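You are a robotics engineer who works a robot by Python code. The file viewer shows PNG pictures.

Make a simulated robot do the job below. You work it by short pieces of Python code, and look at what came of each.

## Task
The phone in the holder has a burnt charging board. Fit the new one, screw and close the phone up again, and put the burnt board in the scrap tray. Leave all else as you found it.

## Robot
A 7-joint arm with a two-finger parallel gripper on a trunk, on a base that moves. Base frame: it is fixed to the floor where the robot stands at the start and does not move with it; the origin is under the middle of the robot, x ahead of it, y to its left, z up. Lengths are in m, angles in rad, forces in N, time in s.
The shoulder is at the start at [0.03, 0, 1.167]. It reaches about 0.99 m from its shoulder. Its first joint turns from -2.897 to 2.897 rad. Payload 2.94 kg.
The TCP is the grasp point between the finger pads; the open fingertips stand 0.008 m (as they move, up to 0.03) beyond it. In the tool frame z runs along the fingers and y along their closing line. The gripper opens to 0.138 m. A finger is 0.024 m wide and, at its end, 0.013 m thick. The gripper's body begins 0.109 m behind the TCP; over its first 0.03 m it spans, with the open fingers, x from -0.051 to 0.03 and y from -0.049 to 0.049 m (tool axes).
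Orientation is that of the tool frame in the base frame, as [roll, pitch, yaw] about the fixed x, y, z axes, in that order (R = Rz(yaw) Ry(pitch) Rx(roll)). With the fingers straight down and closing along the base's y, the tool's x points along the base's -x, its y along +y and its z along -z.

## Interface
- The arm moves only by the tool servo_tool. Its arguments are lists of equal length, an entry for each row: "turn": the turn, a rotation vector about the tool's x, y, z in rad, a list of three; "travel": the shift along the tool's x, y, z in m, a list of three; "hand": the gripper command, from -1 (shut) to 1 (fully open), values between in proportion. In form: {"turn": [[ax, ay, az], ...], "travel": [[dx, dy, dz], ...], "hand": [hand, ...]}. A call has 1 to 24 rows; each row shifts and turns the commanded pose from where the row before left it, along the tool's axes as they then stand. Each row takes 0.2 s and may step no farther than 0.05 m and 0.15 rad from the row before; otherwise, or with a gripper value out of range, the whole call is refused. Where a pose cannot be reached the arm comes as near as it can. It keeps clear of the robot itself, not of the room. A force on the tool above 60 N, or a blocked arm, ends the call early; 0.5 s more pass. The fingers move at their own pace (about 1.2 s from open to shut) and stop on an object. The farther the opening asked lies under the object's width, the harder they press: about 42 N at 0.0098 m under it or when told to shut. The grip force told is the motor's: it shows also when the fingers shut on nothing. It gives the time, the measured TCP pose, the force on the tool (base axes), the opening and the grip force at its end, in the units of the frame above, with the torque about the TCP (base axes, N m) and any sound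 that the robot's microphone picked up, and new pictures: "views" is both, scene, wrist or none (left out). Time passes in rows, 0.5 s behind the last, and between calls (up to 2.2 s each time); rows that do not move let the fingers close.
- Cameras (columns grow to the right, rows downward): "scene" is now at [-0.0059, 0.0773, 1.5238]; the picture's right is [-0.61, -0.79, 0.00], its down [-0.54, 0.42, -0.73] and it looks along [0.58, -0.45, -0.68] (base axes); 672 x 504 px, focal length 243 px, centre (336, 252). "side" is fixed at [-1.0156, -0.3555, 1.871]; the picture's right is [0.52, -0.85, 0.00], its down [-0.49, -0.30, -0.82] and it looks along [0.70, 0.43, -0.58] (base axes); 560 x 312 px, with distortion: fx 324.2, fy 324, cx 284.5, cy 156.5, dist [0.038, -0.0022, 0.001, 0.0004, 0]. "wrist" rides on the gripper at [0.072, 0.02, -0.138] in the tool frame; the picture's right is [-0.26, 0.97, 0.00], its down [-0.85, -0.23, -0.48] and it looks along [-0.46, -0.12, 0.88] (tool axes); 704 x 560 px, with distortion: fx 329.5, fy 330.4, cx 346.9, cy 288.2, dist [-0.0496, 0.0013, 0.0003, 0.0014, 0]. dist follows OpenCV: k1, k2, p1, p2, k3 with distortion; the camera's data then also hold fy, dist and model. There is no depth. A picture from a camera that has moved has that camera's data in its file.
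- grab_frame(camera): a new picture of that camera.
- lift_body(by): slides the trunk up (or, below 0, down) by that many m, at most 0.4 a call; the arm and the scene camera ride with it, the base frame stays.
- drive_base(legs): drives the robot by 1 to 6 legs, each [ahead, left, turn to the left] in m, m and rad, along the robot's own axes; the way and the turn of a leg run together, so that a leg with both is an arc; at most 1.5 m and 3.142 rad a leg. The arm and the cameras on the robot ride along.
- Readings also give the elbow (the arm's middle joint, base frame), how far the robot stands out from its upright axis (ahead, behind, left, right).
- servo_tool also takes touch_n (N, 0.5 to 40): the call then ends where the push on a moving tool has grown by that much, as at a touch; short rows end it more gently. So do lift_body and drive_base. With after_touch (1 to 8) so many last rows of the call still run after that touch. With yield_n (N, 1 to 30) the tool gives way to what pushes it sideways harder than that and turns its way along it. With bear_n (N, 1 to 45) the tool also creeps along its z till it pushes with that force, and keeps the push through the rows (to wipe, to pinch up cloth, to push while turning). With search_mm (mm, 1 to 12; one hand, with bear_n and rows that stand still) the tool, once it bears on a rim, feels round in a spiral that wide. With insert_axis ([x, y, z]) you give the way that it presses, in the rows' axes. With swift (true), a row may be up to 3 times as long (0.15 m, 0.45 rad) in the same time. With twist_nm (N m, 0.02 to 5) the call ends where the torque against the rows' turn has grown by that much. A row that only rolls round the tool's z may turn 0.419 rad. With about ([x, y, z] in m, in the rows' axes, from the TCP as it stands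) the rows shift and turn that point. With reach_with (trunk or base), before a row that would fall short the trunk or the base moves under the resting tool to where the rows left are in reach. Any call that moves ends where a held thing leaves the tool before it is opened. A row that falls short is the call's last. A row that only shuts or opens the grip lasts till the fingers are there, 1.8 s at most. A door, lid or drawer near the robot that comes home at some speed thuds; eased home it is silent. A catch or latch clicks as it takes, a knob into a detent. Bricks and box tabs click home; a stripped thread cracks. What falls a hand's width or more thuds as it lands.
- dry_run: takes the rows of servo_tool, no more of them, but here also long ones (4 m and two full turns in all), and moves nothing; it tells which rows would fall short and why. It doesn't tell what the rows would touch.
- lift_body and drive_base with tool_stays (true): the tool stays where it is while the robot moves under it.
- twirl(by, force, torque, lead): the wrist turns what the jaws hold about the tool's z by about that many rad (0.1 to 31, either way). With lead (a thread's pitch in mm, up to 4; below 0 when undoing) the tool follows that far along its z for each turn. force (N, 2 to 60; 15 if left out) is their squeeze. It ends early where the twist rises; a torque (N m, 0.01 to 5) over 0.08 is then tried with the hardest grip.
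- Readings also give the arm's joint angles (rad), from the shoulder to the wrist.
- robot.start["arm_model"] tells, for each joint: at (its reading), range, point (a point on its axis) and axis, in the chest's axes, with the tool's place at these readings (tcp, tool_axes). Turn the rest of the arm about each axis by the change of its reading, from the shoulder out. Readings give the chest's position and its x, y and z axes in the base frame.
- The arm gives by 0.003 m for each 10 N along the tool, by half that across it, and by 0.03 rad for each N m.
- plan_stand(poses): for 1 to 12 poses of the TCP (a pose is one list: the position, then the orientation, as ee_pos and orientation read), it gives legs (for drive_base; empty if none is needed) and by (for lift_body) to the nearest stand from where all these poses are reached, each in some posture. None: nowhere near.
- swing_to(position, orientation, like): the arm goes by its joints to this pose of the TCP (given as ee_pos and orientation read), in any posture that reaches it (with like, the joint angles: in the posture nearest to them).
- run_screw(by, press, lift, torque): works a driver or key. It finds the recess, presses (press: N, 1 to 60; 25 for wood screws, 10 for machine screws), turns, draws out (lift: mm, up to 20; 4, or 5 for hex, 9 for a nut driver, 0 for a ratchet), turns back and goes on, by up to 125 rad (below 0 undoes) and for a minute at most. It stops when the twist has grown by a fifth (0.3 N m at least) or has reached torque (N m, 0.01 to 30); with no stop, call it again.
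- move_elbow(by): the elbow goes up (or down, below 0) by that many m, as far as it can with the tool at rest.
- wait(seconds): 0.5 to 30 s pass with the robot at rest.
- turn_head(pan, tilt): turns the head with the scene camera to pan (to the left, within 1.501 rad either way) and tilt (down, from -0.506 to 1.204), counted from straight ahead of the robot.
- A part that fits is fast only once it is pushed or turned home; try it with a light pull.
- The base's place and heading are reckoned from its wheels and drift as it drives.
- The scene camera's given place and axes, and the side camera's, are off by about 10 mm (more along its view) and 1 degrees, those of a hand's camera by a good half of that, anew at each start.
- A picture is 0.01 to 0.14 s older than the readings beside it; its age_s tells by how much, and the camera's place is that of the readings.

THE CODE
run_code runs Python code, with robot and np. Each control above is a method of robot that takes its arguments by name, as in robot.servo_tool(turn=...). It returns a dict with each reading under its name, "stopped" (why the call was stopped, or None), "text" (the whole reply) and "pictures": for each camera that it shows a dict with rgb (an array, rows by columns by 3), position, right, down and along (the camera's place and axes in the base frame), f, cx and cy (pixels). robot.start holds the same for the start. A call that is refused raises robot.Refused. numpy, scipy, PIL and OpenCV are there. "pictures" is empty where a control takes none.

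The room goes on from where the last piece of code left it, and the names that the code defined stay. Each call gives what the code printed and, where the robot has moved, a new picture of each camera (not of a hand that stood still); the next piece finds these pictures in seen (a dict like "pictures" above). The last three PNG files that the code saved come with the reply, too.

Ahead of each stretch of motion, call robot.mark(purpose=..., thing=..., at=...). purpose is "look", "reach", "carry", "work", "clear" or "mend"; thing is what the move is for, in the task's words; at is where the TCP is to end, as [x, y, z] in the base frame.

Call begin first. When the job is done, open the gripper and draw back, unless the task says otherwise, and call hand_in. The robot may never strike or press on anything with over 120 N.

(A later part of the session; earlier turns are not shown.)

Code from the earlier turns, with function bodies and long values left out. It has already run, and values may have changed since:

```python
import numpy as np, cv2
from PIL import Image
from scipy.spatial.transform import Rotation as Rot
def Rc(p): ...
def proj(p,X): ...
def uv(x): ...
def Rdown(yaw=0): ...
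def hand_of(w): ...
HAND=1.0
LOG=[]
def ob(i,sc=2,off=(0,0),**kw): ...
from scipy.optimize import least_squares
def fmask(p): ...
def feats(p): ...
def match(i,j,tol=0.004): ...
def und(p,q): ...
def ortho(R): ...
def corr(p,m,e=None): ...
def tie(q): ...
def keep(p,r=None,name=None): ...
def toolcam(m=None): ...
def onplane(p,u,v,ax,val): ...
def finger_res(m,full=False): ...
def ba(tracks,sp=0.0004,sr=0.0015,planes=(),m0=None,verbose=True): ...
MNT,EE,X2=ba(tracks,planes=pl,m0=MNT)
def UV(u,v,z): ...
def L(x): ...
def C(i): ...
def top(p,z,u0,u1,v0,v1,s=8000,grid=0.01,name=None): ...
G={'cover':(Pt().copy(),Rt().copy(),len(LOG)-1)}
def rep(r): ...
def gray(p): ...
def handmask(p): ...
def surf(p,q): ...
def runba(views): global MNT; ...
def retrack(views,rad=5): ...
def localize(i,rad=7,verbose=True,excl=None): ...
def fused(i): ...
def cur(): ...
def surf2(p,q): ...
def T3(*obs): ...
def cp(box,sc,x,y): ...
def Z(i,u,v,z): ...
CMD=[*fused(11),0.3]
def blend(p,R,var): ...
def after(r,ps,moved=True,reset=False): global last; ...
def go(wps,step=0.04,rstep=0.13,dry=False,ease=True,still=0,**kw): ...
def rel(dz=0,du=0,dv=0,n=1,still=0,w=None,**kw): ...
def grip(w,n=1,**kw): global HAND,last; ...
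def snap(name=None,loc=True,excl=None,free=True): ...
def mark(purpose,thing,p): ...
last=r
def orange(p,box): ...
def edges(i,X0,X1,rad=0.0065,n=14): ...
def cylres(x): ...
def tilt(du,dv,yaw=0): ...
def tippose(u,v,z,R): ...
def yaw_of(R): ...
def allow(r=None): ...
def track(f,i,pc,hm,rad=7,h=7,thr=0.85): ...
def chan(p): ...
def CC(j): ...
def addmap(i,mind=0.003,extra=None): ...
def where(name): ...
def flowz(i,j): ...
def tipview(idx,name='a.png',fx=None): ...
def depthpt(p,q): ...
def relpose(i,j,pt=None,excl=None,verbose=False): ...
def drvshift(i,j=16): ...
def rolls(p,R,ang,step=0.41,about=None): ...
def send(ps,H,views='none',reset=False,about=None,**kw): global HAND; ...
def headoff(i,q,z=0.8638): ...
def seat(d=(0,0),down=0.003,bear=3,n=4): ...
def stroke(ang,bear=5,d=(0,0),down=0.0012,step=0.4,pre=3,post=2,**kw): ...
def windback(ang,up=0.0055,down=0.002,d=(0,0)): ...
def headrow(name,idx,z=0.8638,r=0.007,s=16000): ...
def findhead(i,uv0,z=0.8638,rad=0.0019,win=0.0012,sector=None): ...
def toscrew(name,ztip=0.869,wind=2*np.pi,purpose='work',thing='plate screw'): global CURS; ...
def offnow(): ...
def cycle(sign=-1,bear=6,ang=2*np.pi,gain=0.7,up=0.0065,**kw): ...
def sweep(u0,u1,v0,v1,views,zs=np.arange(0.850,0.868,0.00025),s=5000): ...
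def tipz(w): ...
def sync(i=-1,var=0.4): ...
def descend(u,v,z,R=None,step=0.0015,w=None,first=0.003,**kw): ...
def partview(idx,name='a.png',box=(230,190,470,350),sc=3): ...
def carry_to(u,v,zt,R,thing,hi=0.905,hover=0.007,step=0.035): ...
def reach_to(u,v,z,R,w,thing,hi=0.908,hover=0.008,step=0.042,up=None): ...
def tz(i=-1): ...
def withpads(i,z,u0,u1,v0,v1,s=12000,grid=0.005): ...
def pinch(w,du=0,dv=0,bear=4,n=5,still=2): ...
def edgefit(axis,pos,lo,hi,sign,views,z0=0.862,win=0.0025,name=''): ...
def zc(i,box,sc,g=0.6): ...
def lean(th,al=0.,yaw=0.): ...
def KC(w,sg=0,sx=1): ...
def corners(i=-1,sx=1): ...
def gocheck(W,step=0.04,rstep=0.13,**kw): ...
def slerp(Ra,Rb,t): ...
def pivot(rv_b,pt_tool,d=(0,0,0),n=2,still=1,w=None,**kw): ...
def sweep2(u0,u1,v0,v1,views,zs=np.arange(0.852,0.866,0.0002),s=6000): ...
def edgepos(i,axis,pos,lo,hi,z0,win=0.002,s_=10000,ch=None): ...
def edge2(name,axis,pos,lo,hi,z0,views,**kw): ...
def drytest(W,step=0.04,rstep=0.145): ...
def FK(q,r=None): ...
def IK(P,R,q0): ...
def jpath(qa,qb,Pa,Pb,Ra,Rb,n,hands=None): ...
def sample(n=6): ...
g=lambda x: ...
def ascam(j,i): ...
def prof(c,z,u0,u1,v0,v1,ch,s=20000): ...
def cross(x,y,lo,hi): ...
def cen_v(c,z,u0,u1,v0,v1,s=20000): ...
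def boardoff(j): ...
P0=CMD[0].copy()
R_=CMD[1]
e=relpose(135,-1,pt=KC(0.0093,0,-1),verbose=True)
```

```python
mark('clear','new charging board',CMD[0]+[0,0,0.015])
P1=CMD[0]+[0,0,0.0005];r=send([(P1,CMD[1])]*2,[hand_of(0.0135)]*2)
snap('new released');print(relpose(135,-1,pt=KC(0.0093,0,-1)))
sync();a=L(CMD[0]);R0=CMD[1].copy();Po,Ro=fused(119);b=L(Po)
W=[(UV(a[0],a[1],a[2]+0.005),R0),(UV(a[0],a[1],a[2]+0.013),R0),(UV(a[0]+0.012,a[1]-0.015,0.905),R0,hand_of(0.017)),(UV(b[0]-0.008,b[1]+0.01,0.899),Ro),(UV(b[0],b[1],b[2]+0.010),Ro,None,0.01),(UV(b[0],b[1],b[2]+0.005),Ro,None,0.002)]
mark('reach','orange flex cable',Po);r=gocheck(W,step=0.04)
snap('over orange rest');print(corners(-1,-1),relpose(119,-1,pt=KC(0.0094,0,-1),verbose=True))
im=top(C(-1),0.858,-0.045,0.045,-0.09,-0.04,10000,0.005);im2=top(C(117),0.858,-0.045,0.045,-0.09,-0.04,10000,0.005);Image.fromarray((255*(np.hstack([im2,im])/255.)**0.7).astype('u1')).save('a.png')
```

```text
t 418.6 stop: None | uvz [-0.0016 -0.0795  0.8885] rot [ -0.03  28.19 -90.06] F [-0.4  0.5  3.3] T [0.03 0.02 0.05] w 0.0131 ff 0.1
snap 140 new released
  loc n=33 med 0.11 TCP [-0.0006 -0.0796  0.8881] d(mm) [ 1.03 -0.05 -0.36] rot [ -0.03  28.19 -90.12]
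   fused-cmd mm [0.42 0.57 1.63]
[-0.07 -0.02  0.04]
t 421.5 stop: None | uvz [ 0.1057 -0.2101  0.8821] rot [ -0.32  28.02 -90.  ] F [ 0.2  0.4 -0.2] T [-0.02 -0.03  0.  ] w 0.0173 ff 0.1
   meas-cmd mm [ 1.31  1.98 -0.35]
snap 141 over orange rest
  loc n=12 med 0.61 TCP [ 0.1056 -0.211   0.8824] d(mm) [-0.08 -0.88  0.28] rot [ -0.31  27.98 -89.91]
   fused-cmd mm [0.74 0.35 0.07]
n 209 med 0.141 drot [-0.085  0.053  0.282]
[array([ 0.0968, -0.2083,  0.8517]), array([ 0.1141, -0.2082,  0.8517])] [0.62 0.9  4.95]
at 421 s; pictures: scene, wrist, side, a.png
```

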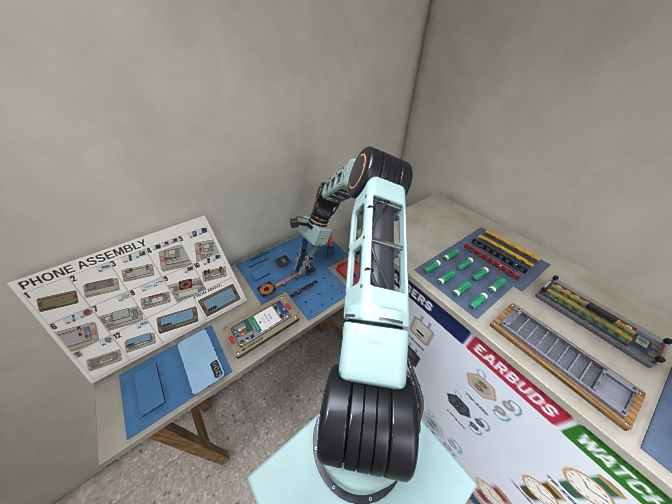

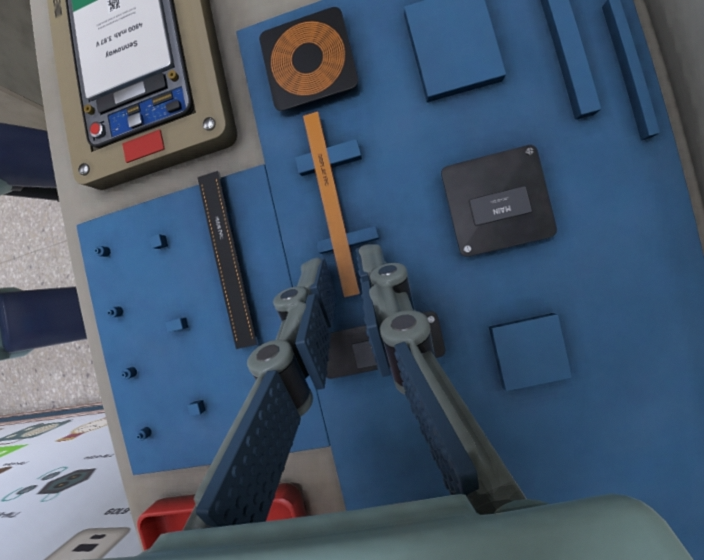

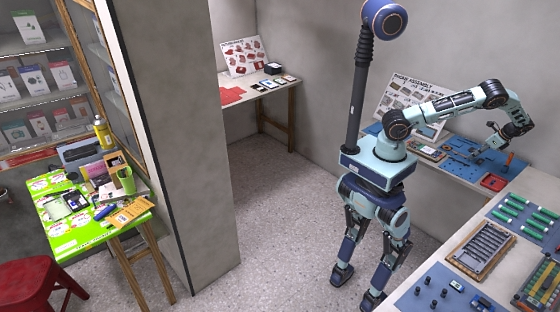

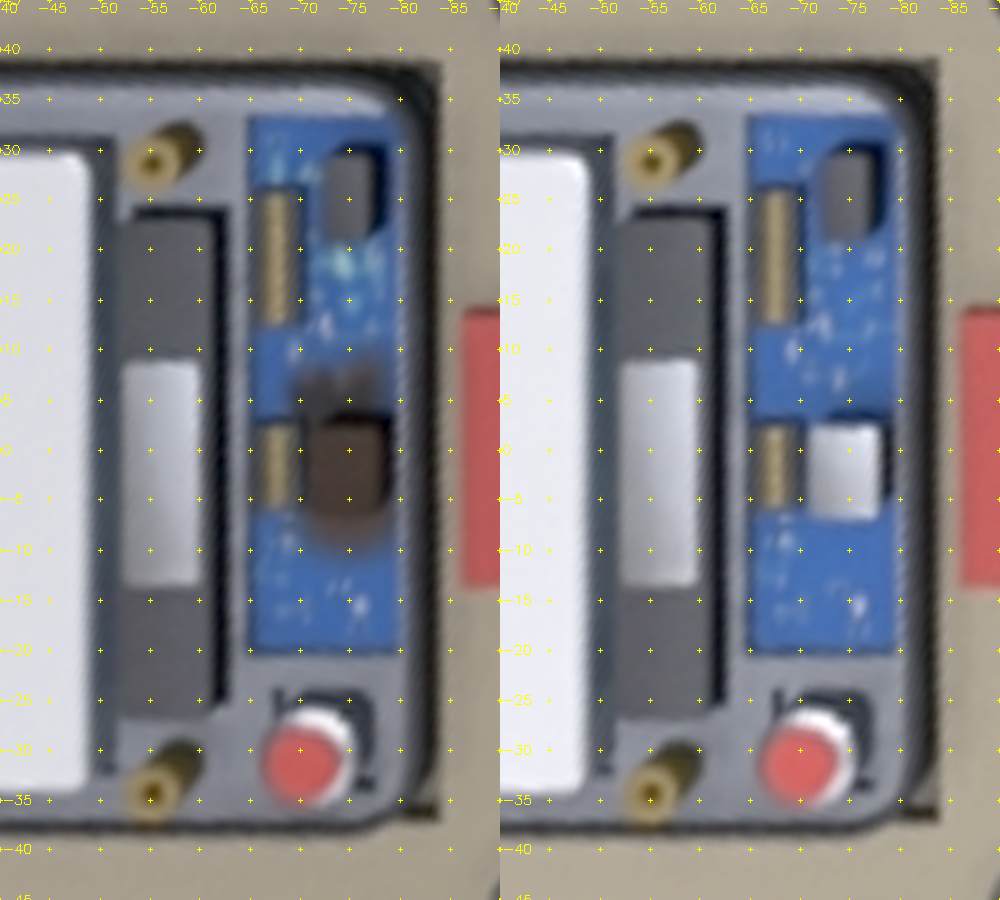

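```python
r=rel(dz=-0.0043,du=-0.0002,dv=-0.0008,n=3)
snap('at orange');print(corners(-1,-1),relpose(119,-1,pt=KC(0.0094,0,-1),verbose=True))
Image.fromarray(np.hstack([zc(118,(280,90,400,320),4),zc(119,(280,90,400,320),4),zc(-1,(280,90,400,320),4)])).save('a.png')
```

```text
t 422.4 stop: None | uvz [ 0.1046 -0.2129  0.8778] rot [ -0.32  28.02 -90.  ] F [ 0.5 -0.2  1.2] T [ 0.01  0.01 -0.02] w 0.0173 ff 0.2
   meas-cmd mm [-0.09 -0.81 -0.22]
snap 142 at orange
  loc n=11 med 0.55 TCP [ 0.1048 -0.2124  0.8778] d(mm) [0.24 0.5  0.04] rot [ -0.29  27.98 -89.93]
   fused-cmd mm [ 0.17 -0.08 -0.11]
n 209 med 0.079 drot [-0.096  0.041  0.256]
[array([ 0.096 , -0.2097,  0.8472]), array([ 0.1133, -0.2097,  0.8471])] [-0.17 -0.27  0.42]
at 422 s; pictures: scene, wrist, side, a.png
```

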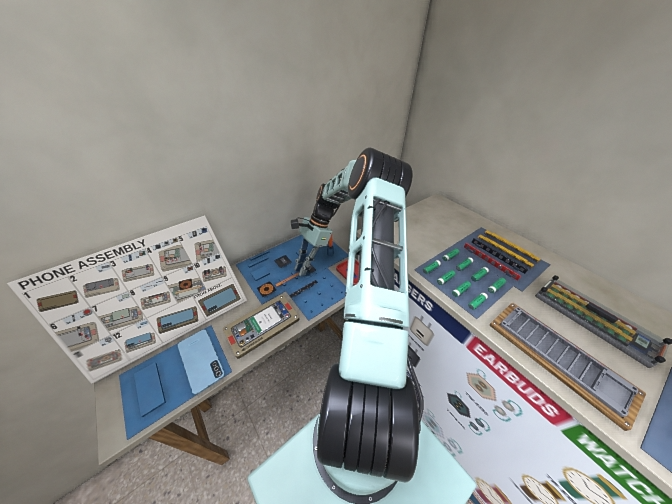

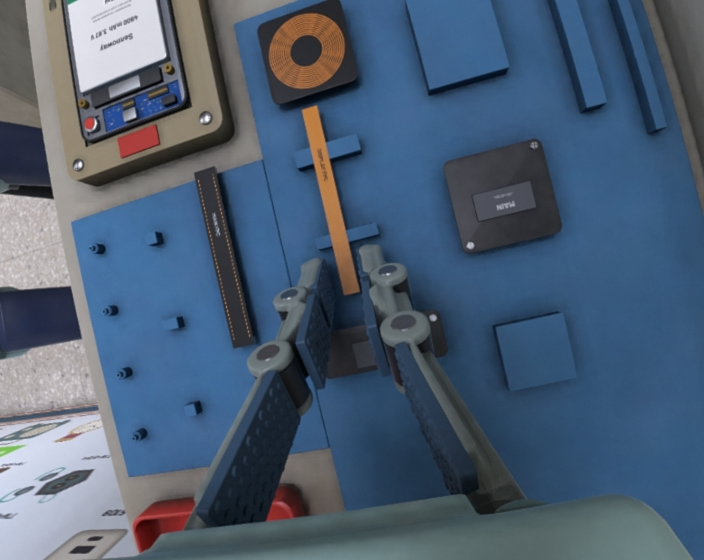

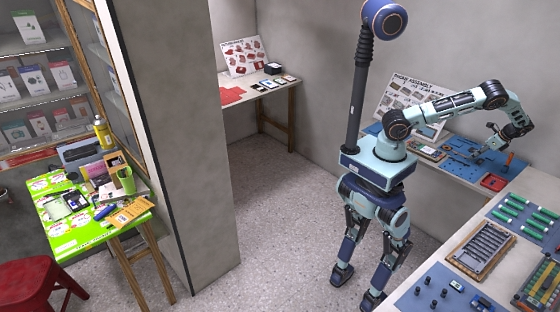

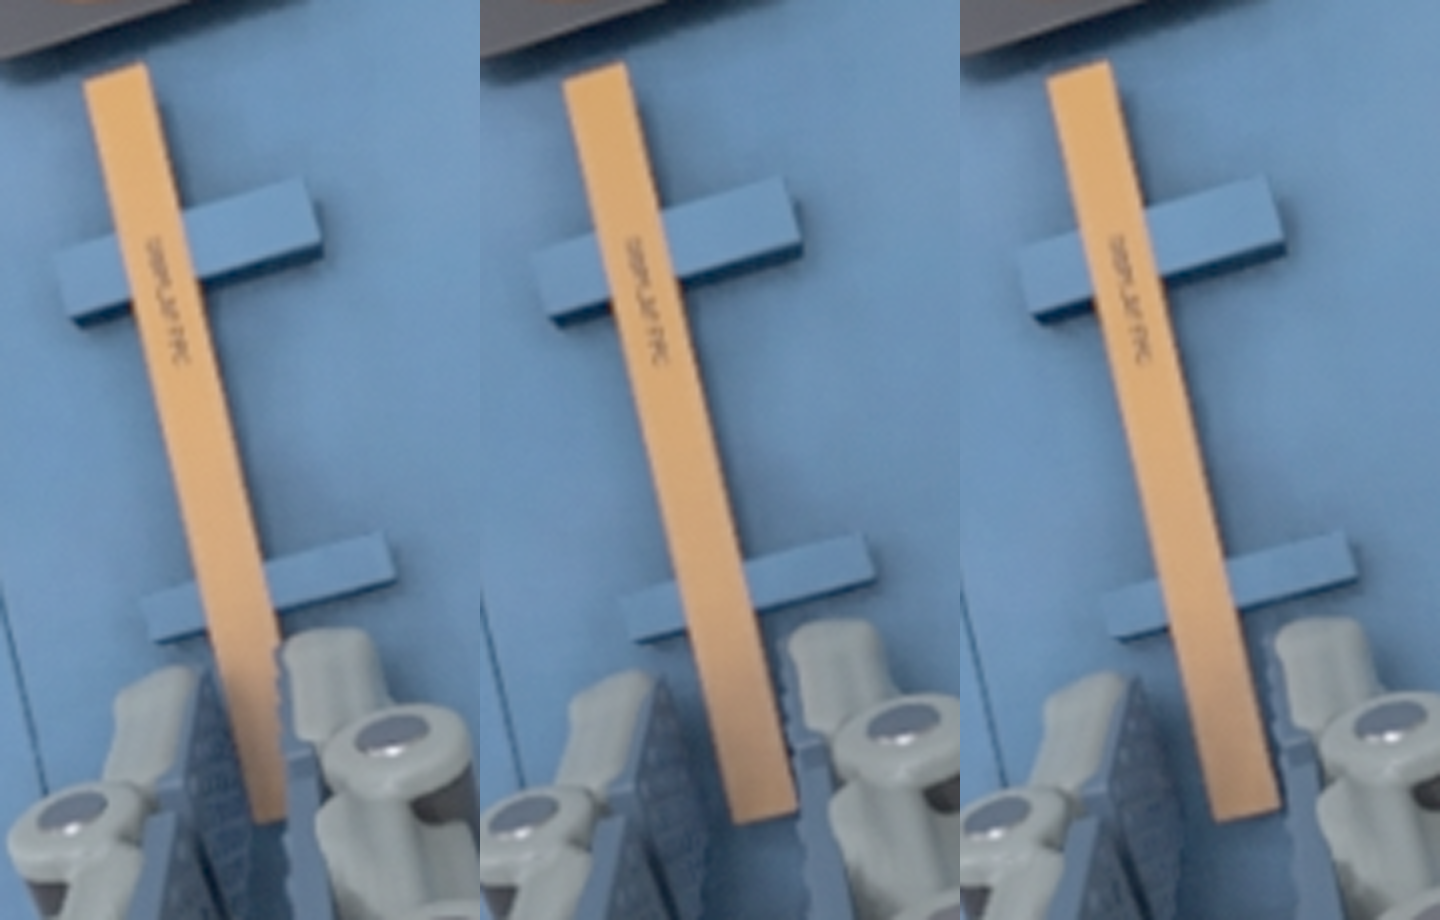

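```python
P1=CMD[0].copy();r=send([(P1,CMD[1])]*4,[hand_of(0.0112)]*2+[hand_of(0.0058)]*2)
snap('orange regrip')
def edge_c(c,axis,pos,lo,hi,z0,ch,win=0.0025,s_=20000):
    box=(pos-win,pos+win,lo,hi) if axis==0 else (lo,hi,pos-win,pos+win)
    im=top(c,z0,*box,s_,0).astype('f4');pr=im.mean(1 if axis==0 else 0)@np.array(ch,float);g=np.abs(np.gradient(pr))
    k=g.argmax();w=np.clip(g-0.4*g[k],0,None);w[:max(k-18,0)]=0;w[k+19:]=0;return pos+win-((w@np.arange(len(g)))/w.sum()+.5)/s_
def orangepos(c):
    ch=[1,0,-1];z=0.8615
    uf=(edge_c(c,0,-0.0057,0.029,0.037,z,ch)+edge_c(c,0,0.0035,0.029,0.037,z,ch))/2;um=(edge_c(c,0,-0.0057,-0.044,-0.034,z,ch)+edge_c(c,0,0.0035,-0.044,-0.034,z,ch))/2
    return np.array([uf,um,edge_c(c,1,0.0387,uf-0.003,uf+0.003,z,ch),edge_c(c,1,-0.0703,-0.0052,-0.0025,z,ch)])*1000
ref_o=orangepos(C(115));print(ref_o.round(2))
for j in (116,118,-1): print(j,(orangepos(ascam(j,115))-ref_o).round(2))
```

```text
t 424.2 stop: None | uvz [ 0.1046 -0.213   0.8779] rot [ -0.32  28.02 -90.  ] F [-0.5  0.5 -0.1] T [-0.03 -0.01  0.01] w 0.0092 ff 14.7
   > mean force: [-0.09, 0.04, 0.06]
   meas-cmd mm [-0.04 -0.67 -0.05]
snap 143 orange regrip
  loc n=11 med 0.54 TCP [ 0.1048 -0.2123  0.8775] d(mm) [ 0.24  0.75 -0.44] rot [ -0.23  28.   -89.88]
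   fused-cmd mm [ 0.21  0.24 -0.48]
[ -0.77  -1.47  38.73 -70.13]
116 [-0.01  0.07 -0.1  -0.1 ]
118 [ 0.01  0.02 -0.08 -0.13]
-1 [0.24 0.06 0.42 0.15]
at 424 s; pictures: scene, wrist, side
```

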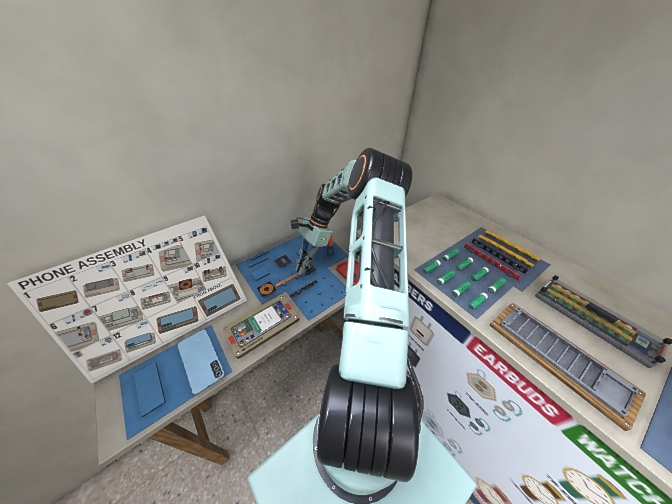

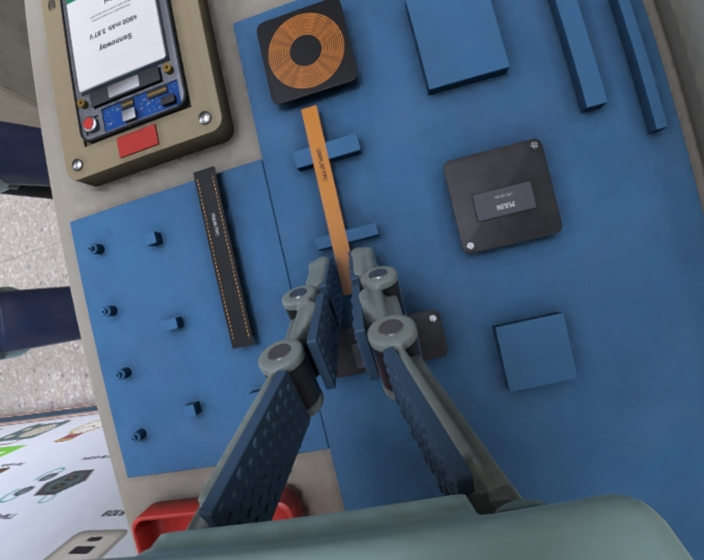

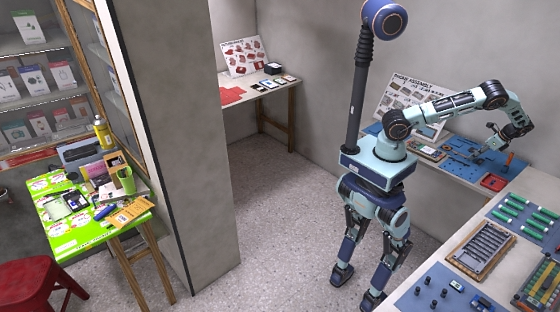

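```python
def relpose2(i,j,pts,excl=None,verbose=True):
    """like relpose, for several world points as they lie in picture i and ride with the tool"""
    i%=len(LOG);j%=len(LOG);a_,b_=C(i),C(j);m=~(handmask(a_)|handmask(b_));m[215:400,320:372]=False
    if excl is not None: m&=~excl
    m=cv2.erode(m.astype('u1'),np.ones((13,13),'u1'))
    def nz(p):
        g=cv2.GaussianBlur(gray(p),(0,0),0.7);mu=cv2.GaussianBlur(g,(0,0),5);return np.clip(128+170*(g-mu)/(mu+20),0,255).astype('u1')
    g1,g2=nz(LOG[i]),nz(LOG[j]);Q=cv2.goodFeaturesToTrack(g1,600,0.02,6,mask=m,blockSize=5).reshape(-1,2)
    X=[depthpt(a_,q) for q in Q];k=[n for n,x in enumerate(X) if x is not None];Q=Q[k];X=np.array([X[n] for n in k])
    Q2,st,_=cv2.calcOpticalFlowPyrLK(g1,g2,Q,proj(b_,X).astype('f4'),winSize=(13,13),maxLevel=1,flags=cv2.OPTFLOW_USE_INITIAL_FLOW,criteria=(3,50,0.001));st=st.ravel()>0;X=X[st];Q2=Q2[st]
    f=lambda e:(proj(corr(LOG[j],MNT,e),X)-Q2).ravel()
    e=least_squares(f,EE.get(j,np.zeros(6)),loss='cauchy',f_scale=0.5,x_scale=1e-3).x;so=least_squares(f,e,loss='cauchy',f_scale=0.1,x_scale=1e-3)
    c=corr(LOG[j],MNT,so.x);dR=Rc(c)@Rc(a_).T;rv=uv(Rot.from_matrix(dR).as_rotvec())
    out=np.array([uv(c['position']+dR@(UV(*p)-a_['position'])-UV(*p))*1000 for p in pts])
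    if verbose: print('n',len(X),'med',np.median(np.abs(so.fun)).round(3),'drot deg',np.degrees(rv).round(3),'\n',out.round(2))
    return out,rv
def polymask(i,u0,u1,v0,v1,z,pad=2):
    m=np.zeros((560,704),'u1');q=proj(C(i),[UV(u0,v0,z),UV(u1,v0,z),UV(u1,v1,z),UV(u0,v1,z)]);cv2.fillPoly(m,[q.round().astype('i4')],1);return cv2.dilate(m,np.ones((2*pad+1,)*2,'u1'))>0
MO=polymask(115,-0.007,0.005,-0.071,0.040,0.8615)|polymask(115,-0.021,0.034,-0.081,-0.064,0.858)
PO=[(-0.0012,-0.068,0.8615),(-0.0012,0.036,0.8615)]
sync();a=L(CMD[0]);R0=CMD[1].copy();Pb,Rb=G['orange'][0];Rb=Rot.from_rotvec([0,0,0.002]).as_matrix()@Rb;b=L(Pb)+[0,-0.0002,0]
mark('carry','orange flex cable',Pb)
W=[(UV(a[0],a[1],a[2]+0.004),R0),(UV(a[0]-0.001,a[1]+0.001,a[2]+0.016),R0),(UV(a[0]-0.015,a[1]+0.018,0.902),R0),(UV(b[0]+0.006,b[1]-0.008,0.903),Rb),(UV(b[0],b[1],b[2]+0.010),Rb,None,0.01),(UV(b[0],b[1],b[2]+0.0045),Rb,None,0.0017)]
r=gocheck(W,step=0.035)
snap('orange over seat');relpose2(115,-1,PO,MO);print((orangepos(ascam(-1,115))-ref_o).round(2))
```

```text
t 427.3 stop: None | uvz [-0.0017 -0.0712  0.8933] rot [ -0.49  28.13 -90.17] F [ 0.2 -0.1  0.3] T [-0.01 -0.01  0.02] w 0.0092 ff 13.4
   meas-cmd mm [-0.18 -0.55  0.65]
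snap 144 orange over seat
  loc n=35 med 0.10 TCP [-0.0012 -0.0708  0.8928] d(mm) [ 0.59  0.37 -0.46] rot [ -0.54  28.02 -90.29]
   fused-cmd mm [ 0.48  0.03 -0.05]
n 125 med 0.072 drot deg [0.015 0.196 0.13 ] 
 [[ 0.33 -0.35  4.68]
 [ 0.09 -0.35  4.7 ]]
[0.2  0.08 0.44 0.17]
at 427 s; pictures: scene, wrist, side
```

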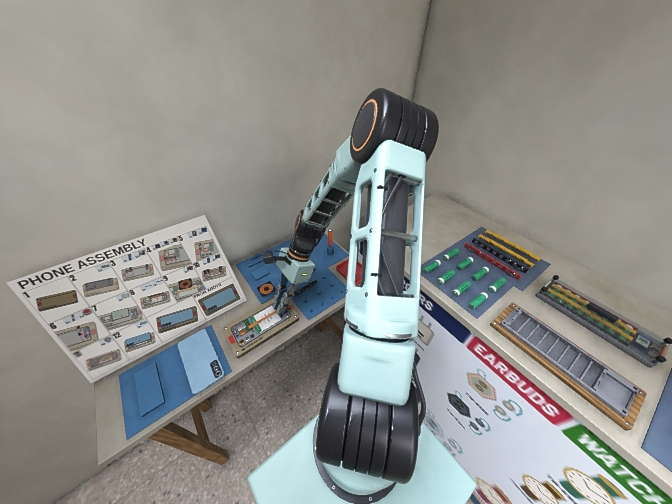

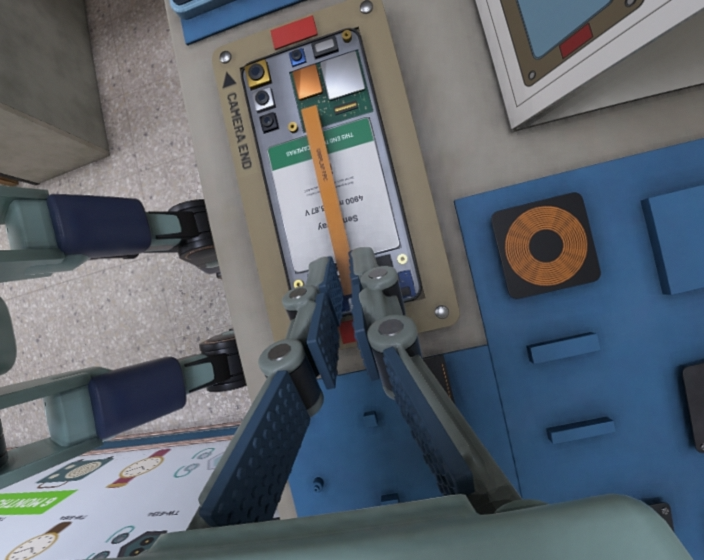

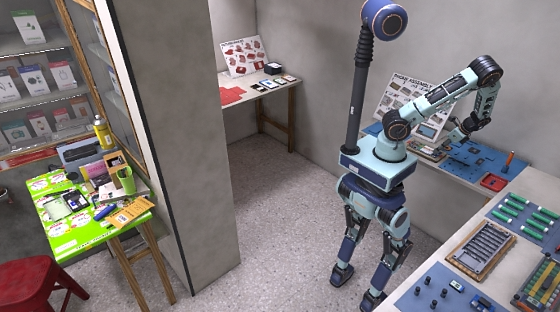

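```python
r=rel(dz=-0.003,du=-0.0002,dv=0.0001,n=4)
snap('orange near');relpose2(115,-1,PO,MO);print((orangepos(ascam(-1,115))-ref_o).round(2))
```

```text
t 428.5 stop: None | uvz [-0.0019 -0.071   0.8896] rot [ -0.49  28.13 -90.17] F [-0.2  0.1  0.4] T [ 0.02 -0.04  0.02] w 0.0092 ff 13.6
   meas-cmd mm [-0.09 -0.18 -0.29]
snap 145 orange near
  loc n=36 med 0.11 TCP [-0.0015 -0.0702  0.8892] d(mm) [ 0.47  0.75 -0.38] rot [ -0.56  28.05 -90.29]
   fused-cmd mm [ 0.4   0.62 -0.59]
n 125 med 0.048 drot deg [-0.02   0.219  0.127] 
 [[ 0.02  0.29  1.21]
 [-0.21  0.29  1.17]]
[0.22 0.07 0.44 0.03]
at 429 s; pictures: scene, wrist, side
```

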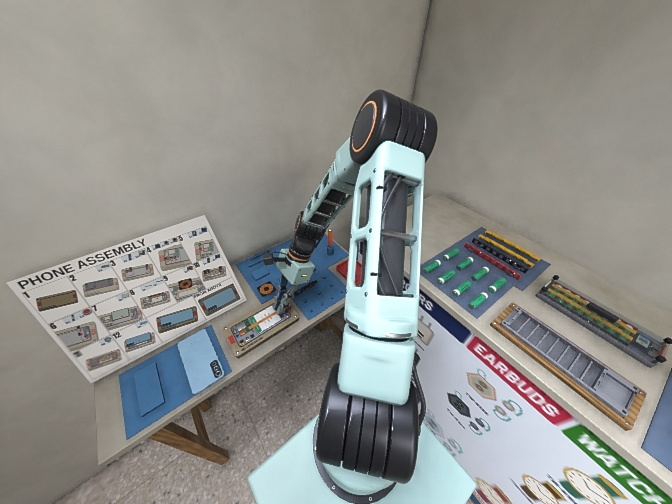

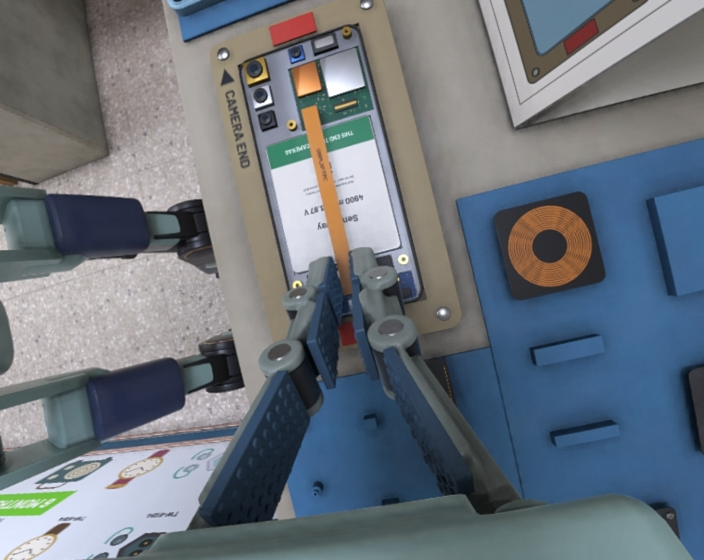

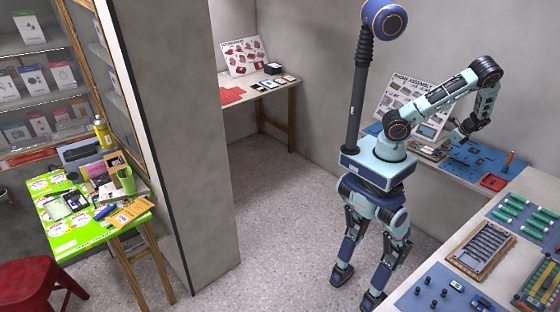

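```python
mark('work','orange flex cable',G['orange'][0][0])
a=L(CMD[0]);ps=[(UV(a[0],a[1]-0.0004,a[2]-d),CMD[1]) for d in (0.0003,0.0009,0.0015,0.002,0.0025,0.0025,0.0025)]
r=send(ps,[HAND]*7)
snap('orange pressed');relpose2(115,-1,PO,MO);print((orangepos(ascam(-1,115))-ref_o).round(2),(orangepos(C(-1))-ref_o).round(2))
```

```text
t 430.0 stop: None | uvz [-0.0009 -0.0718  0.887 ] rot [ -0.49  28.13 -90.17] F [-1.7  1.9  2.5] T [0.02 0.03 0.04] w 0.0092 ff 13.9
   > mean force: [-1.38, 1.36, 2.64]
   > heard: snap
snap 146 orange pressed
  loc n=37 med 0.11 TCP [-0.0013 -0.0707  0.8877] d(mm) [-0.36  1.07  0.7 ] rot [ -0.64  28.11 -90.21]
   fused-cmd mm [0.57 0.49 0.39]
n 125 med 0.038 drot deg [0.06  0.258 0.224] 
 [[ 0.08 -0.22 -0.3 ]
 [-0.33 -0.22 -0.2 ]]
[0.22 0.03 0.4  0.18] [-0.06  0.1   0.06 -0.03]
at 430 s; pictures: scene, wrist, side
```

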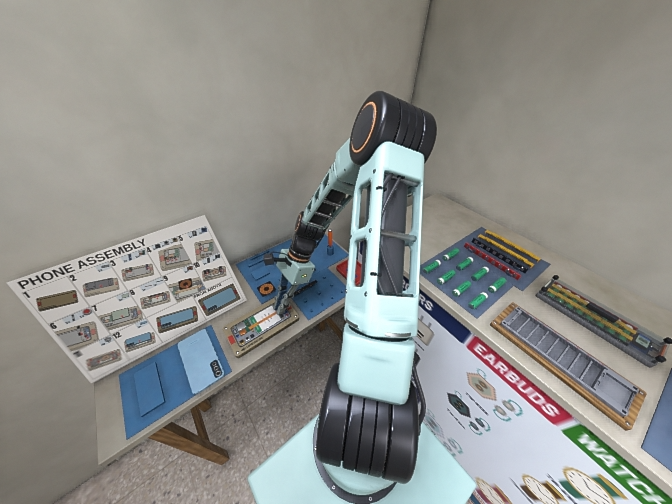

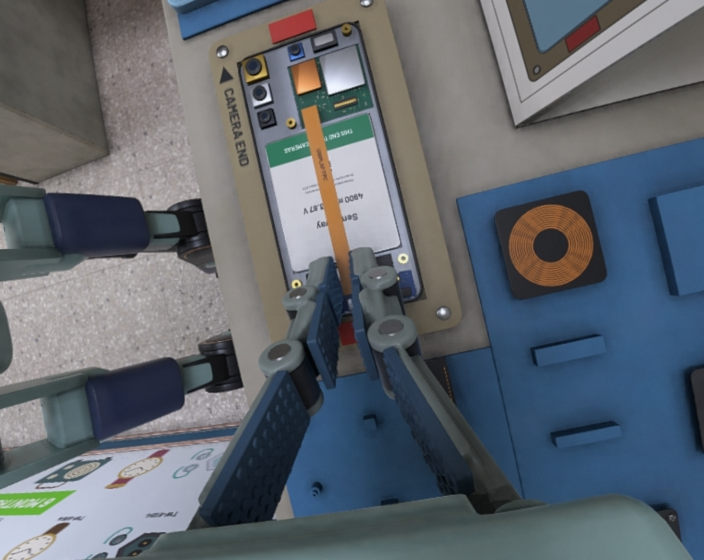

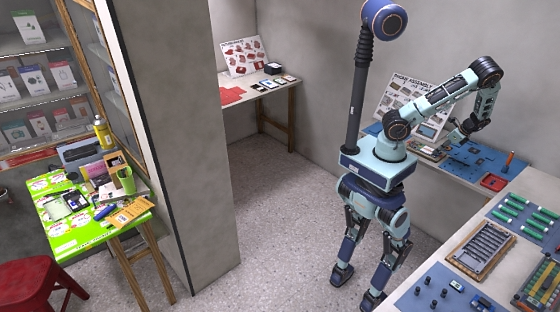

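```python
mark('clear','orange flex cable',CMD[0]+[0,0,0.015])
r=grip(0.0138,n=1);snap('orange in');print((orangepos(C(-1))-ref_o).round(2))
sync();a=L(CMD[0]);R0=CMD[1].copy();Pk,Rk=fused(112);b=L(Pk);print(b)
q0=np.array(last['joint angles']);q1=np.array([0.237,0.628,-0.262,2.29,-1.035,-0.421,0.658])
Pa=UV(a[0],a[1],0.903);Pb=UV(b[0],b[1]+0.002,0.898)
J=jpath(q0,q1,Pa+[0,0,0.006],Pb,R0,Rk,14,(HAND,hand_of(0.1165)))
J=[(p+[0,0,0.004*np.sin(np.pi*(k+1)/14)],R,h) for k,(p,R,h) in enumerate(J)]
W=[(UV(a[0],a[1],a[2]+0.005),R0),(Pa,R0)]+J+[(UV(b[0],b[1],b[2]+0.012),Rk),(UV(b[0],b[1],b[2]+0.006),Rk,None,0.002)]
def lowest(W):
    h=HAND;o=[]
    for w_ in W:
        h=w_[2] if len(w_)>2 and w_[2] is not None else h;ww=(h+1)/2*0.138;o.append(round(min(L(w_[0]+w_[1]@np.array([sx*.012,sg*(ww/2+.013),tipz(ww)]))[2] for sx in(1,-1) for sg in (1,-1)),4))
    return o
print(lowest(W));print(drytest(W,rstep=0.149))
```

```text
t 430.6 stop: None | uvz [-0.0002 -0.0707  0.8884] rot [ -0.49  28.13 -90.51] F [-0.3  1.3  3.7] T [0.03 0.04 0.05] w 0.0135 ff 0.0
   > mean force: [-0.5, 1.28, 2.96]
snap 147 orange in
  loc n=37 med 0.09 TCP [-0.0006 -0.0708  0.8881] d(mm) [-0.33 -0.18 -0.27] rot [ -0.63  28.06 -90.63]
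   fused-cmd mm [1.28 0.4  0.82]
[ 0.15 -0.06 -0.   -0.02]
[ 0.0323 -0.1738  0.8721]
[np.float64(0.8626), np.float64(0.8725), np.float64(0.8773), np.float64(0.8762), np.float64(0.8755), np.float64(0.8753), np.float64(0.8753), np.float64(0.8738), np.float64(0.8728), np.float64(0.8723), np.float64(0.8723), np.float64(0.8726), np.float64(0.8731), np.float64(0.8739), np.float64(0.8748), np.float64(0.8759), np.float64(0.862), np.float64(0.856)]
(20, 'every row is in reach')
at 431 s; pictures: scene, wrist, side
```

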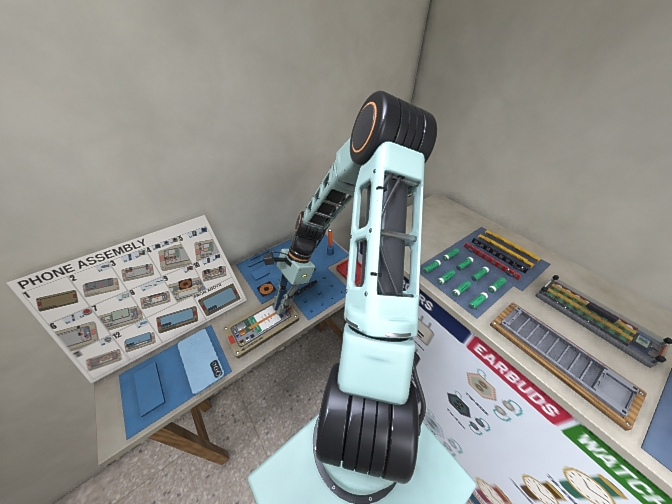

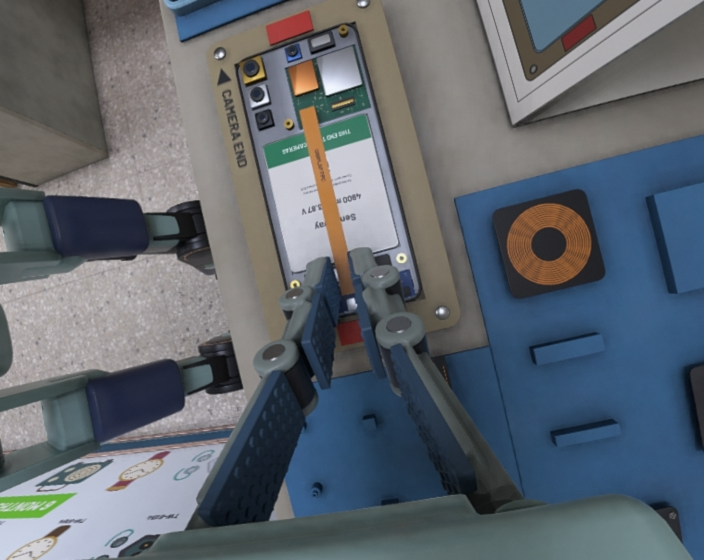

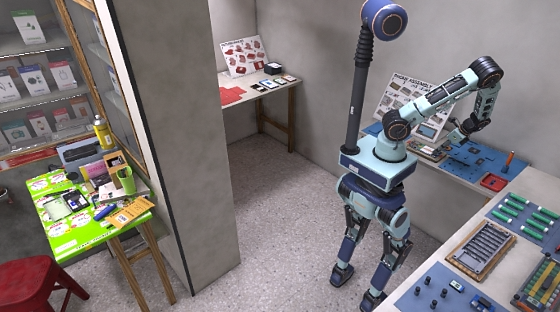

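```python
J=jpath(q0,q1,Pa+[0,0,0.006],Pb,R0,Rk,14,(HAND,hand_of(0.115)))
J=[(p+[0,0,0.004*np.sin(np.pi*(k+1)/14)],R,h) for k,(p,R,h) in enumerate(J)]
W=[(UV(a[0],a[1],a[2]+0.005),R0),(Pa,R0)]+J+[(UV(b[0],b[1]-0.0005,b[2]+0.013),Rk),(UV(b[0],b[1]-0.0005,b[2]+0.007),Rk,None,0.002)]
mark('reach','black flex cable',Pk);r=go(W,rstep=0.149)
snap('over black rest');print(corners(),np.round(r['joint angles'],2))
PK=[(0.0335,-0.228,0.851),(0.0335,-0.119,0.851)];relpose2(112,-1,PK)
Image.fromarray(np.vstack([zc(111,(190,200,500,320),4.5),zc(112,(190,200,500,320),4.5),zc(-1,(190,200,500,320),4.5)])).save('a.png')
```

```text
t 434.9 stop: None | uvz [ 0.0314 -0.1736  0.8781] rot [  0.78 -28.42   0.01] F [ 0.2  0.1 -0.2] T [-0.01 -0.    0.01] w 0.1153 ff 0.1
   > heard: pop
   meas-cmd mm [-0.92  0.67 -1.05]
snap 148 over black rest
  loc n=11 med 0.54 TCP [ 0.0312 -0.1737  0.8787] d(mm) [-0.13 -0.1   0.55] rot [  0.77 -28.35  -0.02]
   fused-cmd mm [-0.73  0.34 -0.13]
[array([ 0.0296, -0.2311,  0.8563]), array([ 0.0289, -0.1158,  0.8577])] [ 0.3   0.61 -0.2   2.3  -1.02 -0.39  0.62]
n 246 med 0.216 drot deg [ 0.019 -0.164  0.026] 
 [[-0.78  0.07  6.71]
 [-0.83  0.07  6.75]]
at 435 s; pictures: scene, wrist, side, a.png
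```

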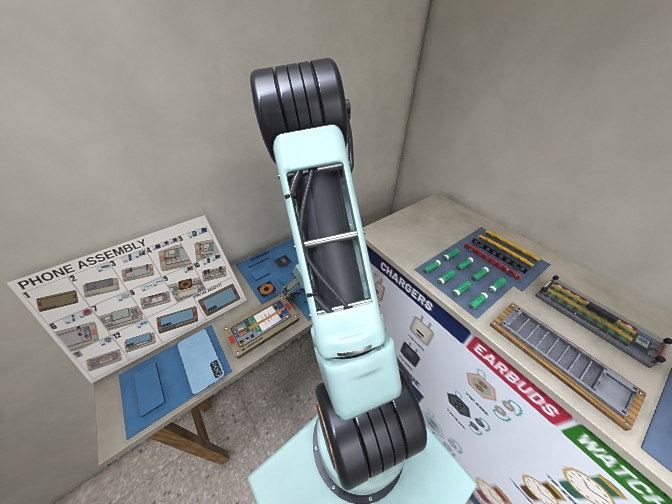

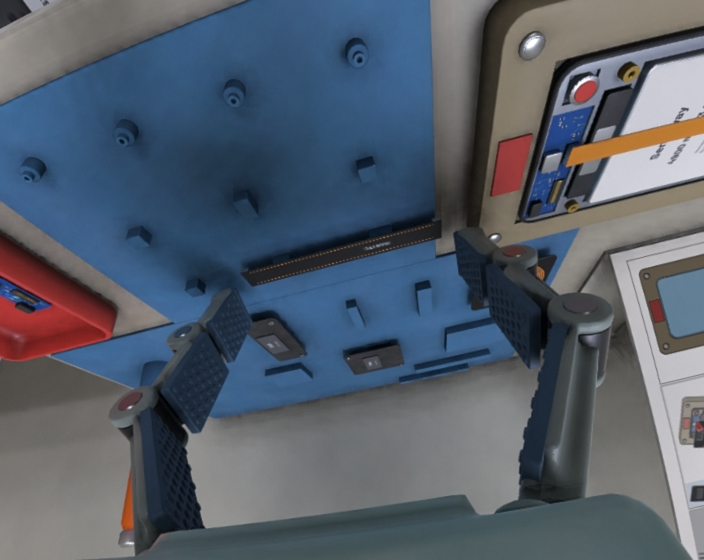

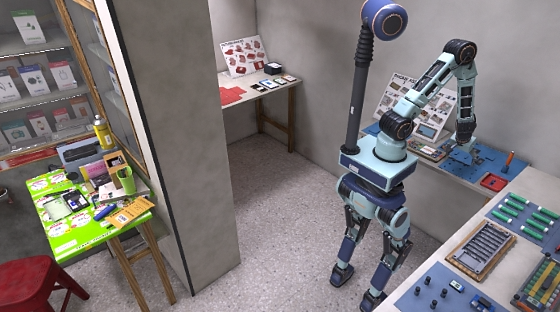

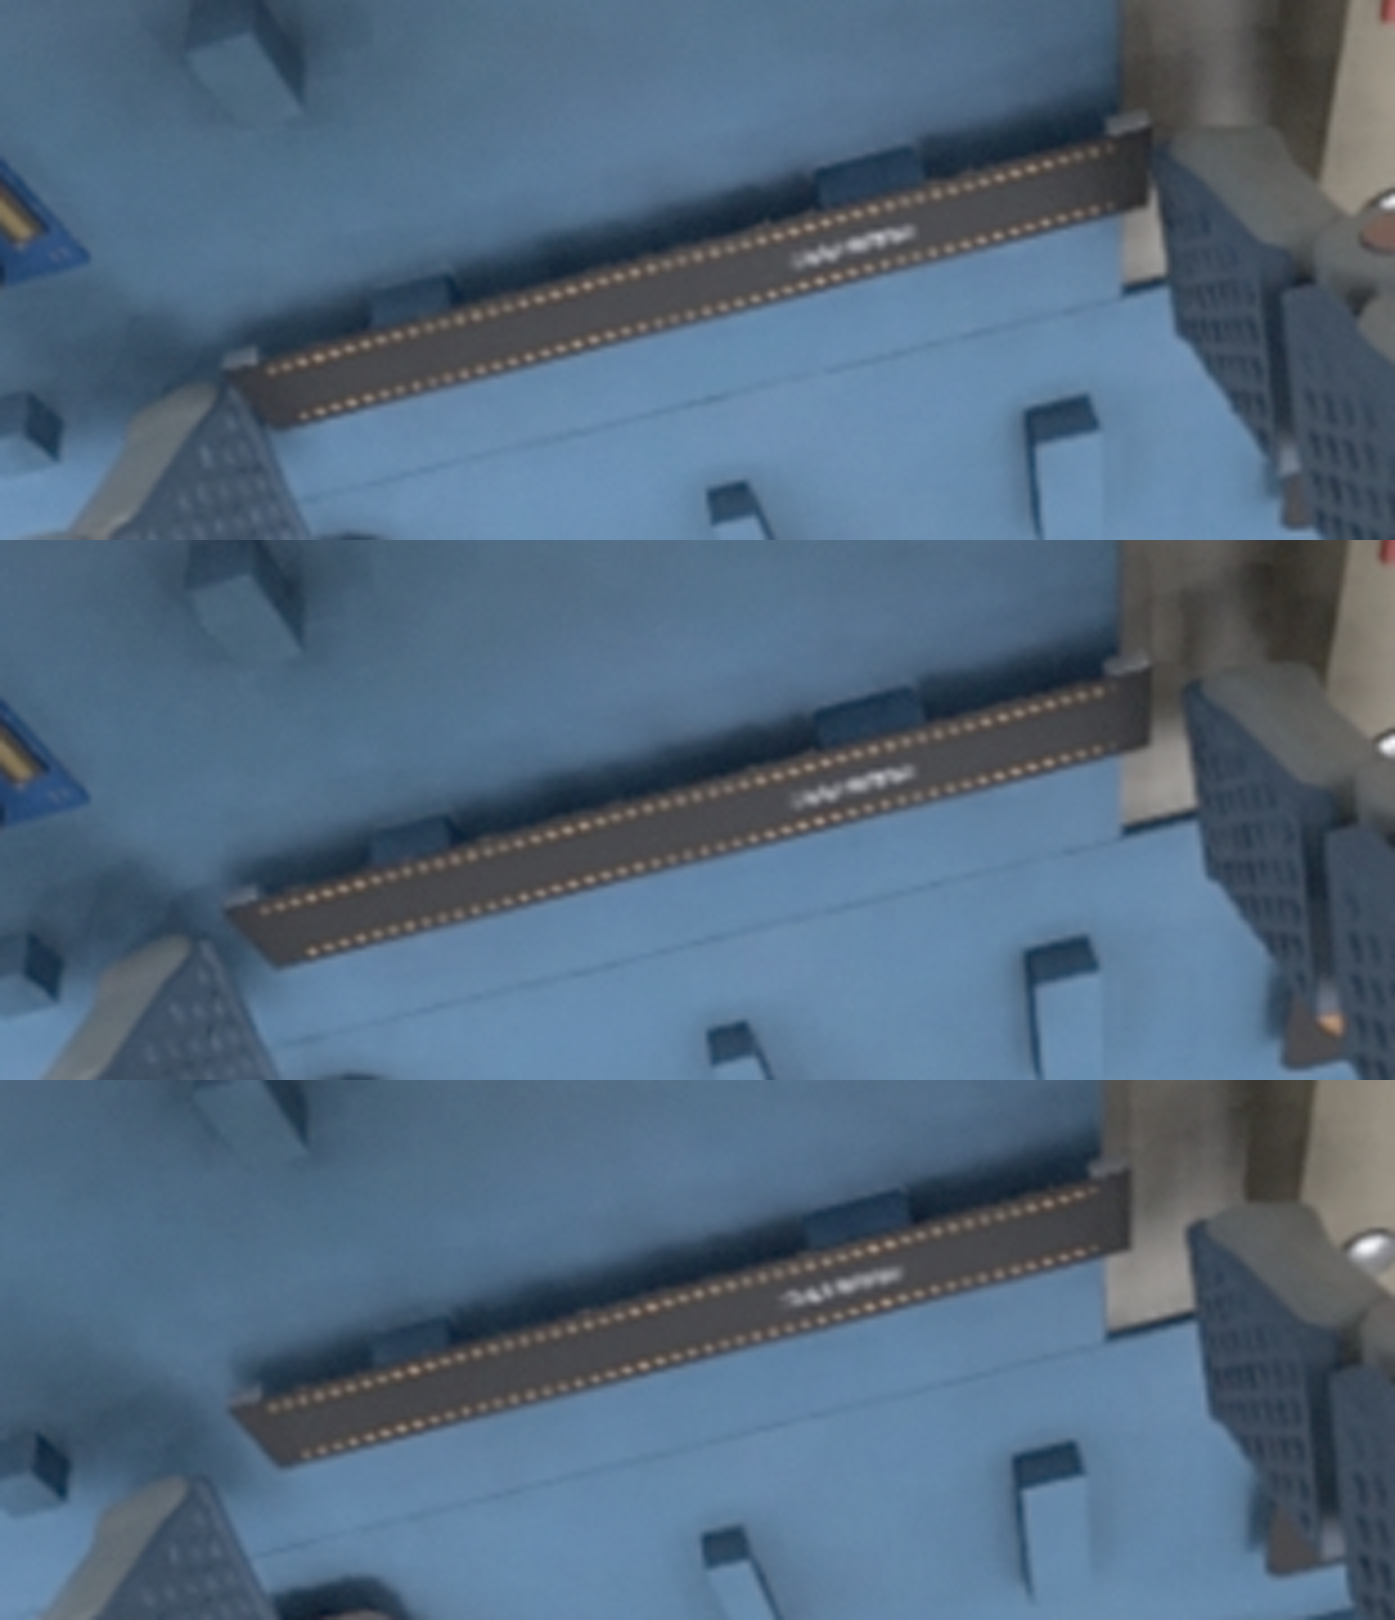

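```python
ims=[]
for j in (110,112,148):
    im=top(C(j),0.8612,-0.040,0.040,-0.088,-0.028,8000,0.005);ims.append((255*(im/255.)**0.7).astype('u1'))
Image.fromarray(np.hstack(ims)).save('a.png')
Image.fromarray(np.hstack([zc(110,(520,90,640,220),6),zc(148,(520,100,640,230),6)])).save('b.png')
for j in (110,111,112,148):
    c=C(j);ch=[1,0,-1];z=0.8615
    print(j,[round(1000*edge_c(c,0,u_,v0,v1,z,ch),2) for (v0,v1) in((-0.069,-0.065),(-0.048,-0.04),(-0.035,-0.03)) for u_ in(-0.0057,0.0035)],round(1000*edge_c(c,1,-0.0703,-0.004,0.002,z,ch),2))
```

```text
110 [np.float64(-6.16), np.float64(3.27), np.float64(-5.95), np.float64(3.01), np.float64(-5.9), np.float64(3.05)] -70.47
111 [np.float64(-6.24), np.float64(3.19), np.float64(-6.02), np.float64(2.92), np.float64(-5.99), np.float64(2.99)] -70.6
112 [np.float64(-6.2), np.float64(3.24), np.float64(-5.98), np.float64(2.95), np.float64(-5.95), np.float64(3.01)] -70.61
148 [np.float64(-6.69), np.float64(2.69), np.float64(-6.33), np.float64(2.63), np.float64(-6.24), np.float64(2.73)] -70.73
at 435 s; pictures: a.png, b.png
```

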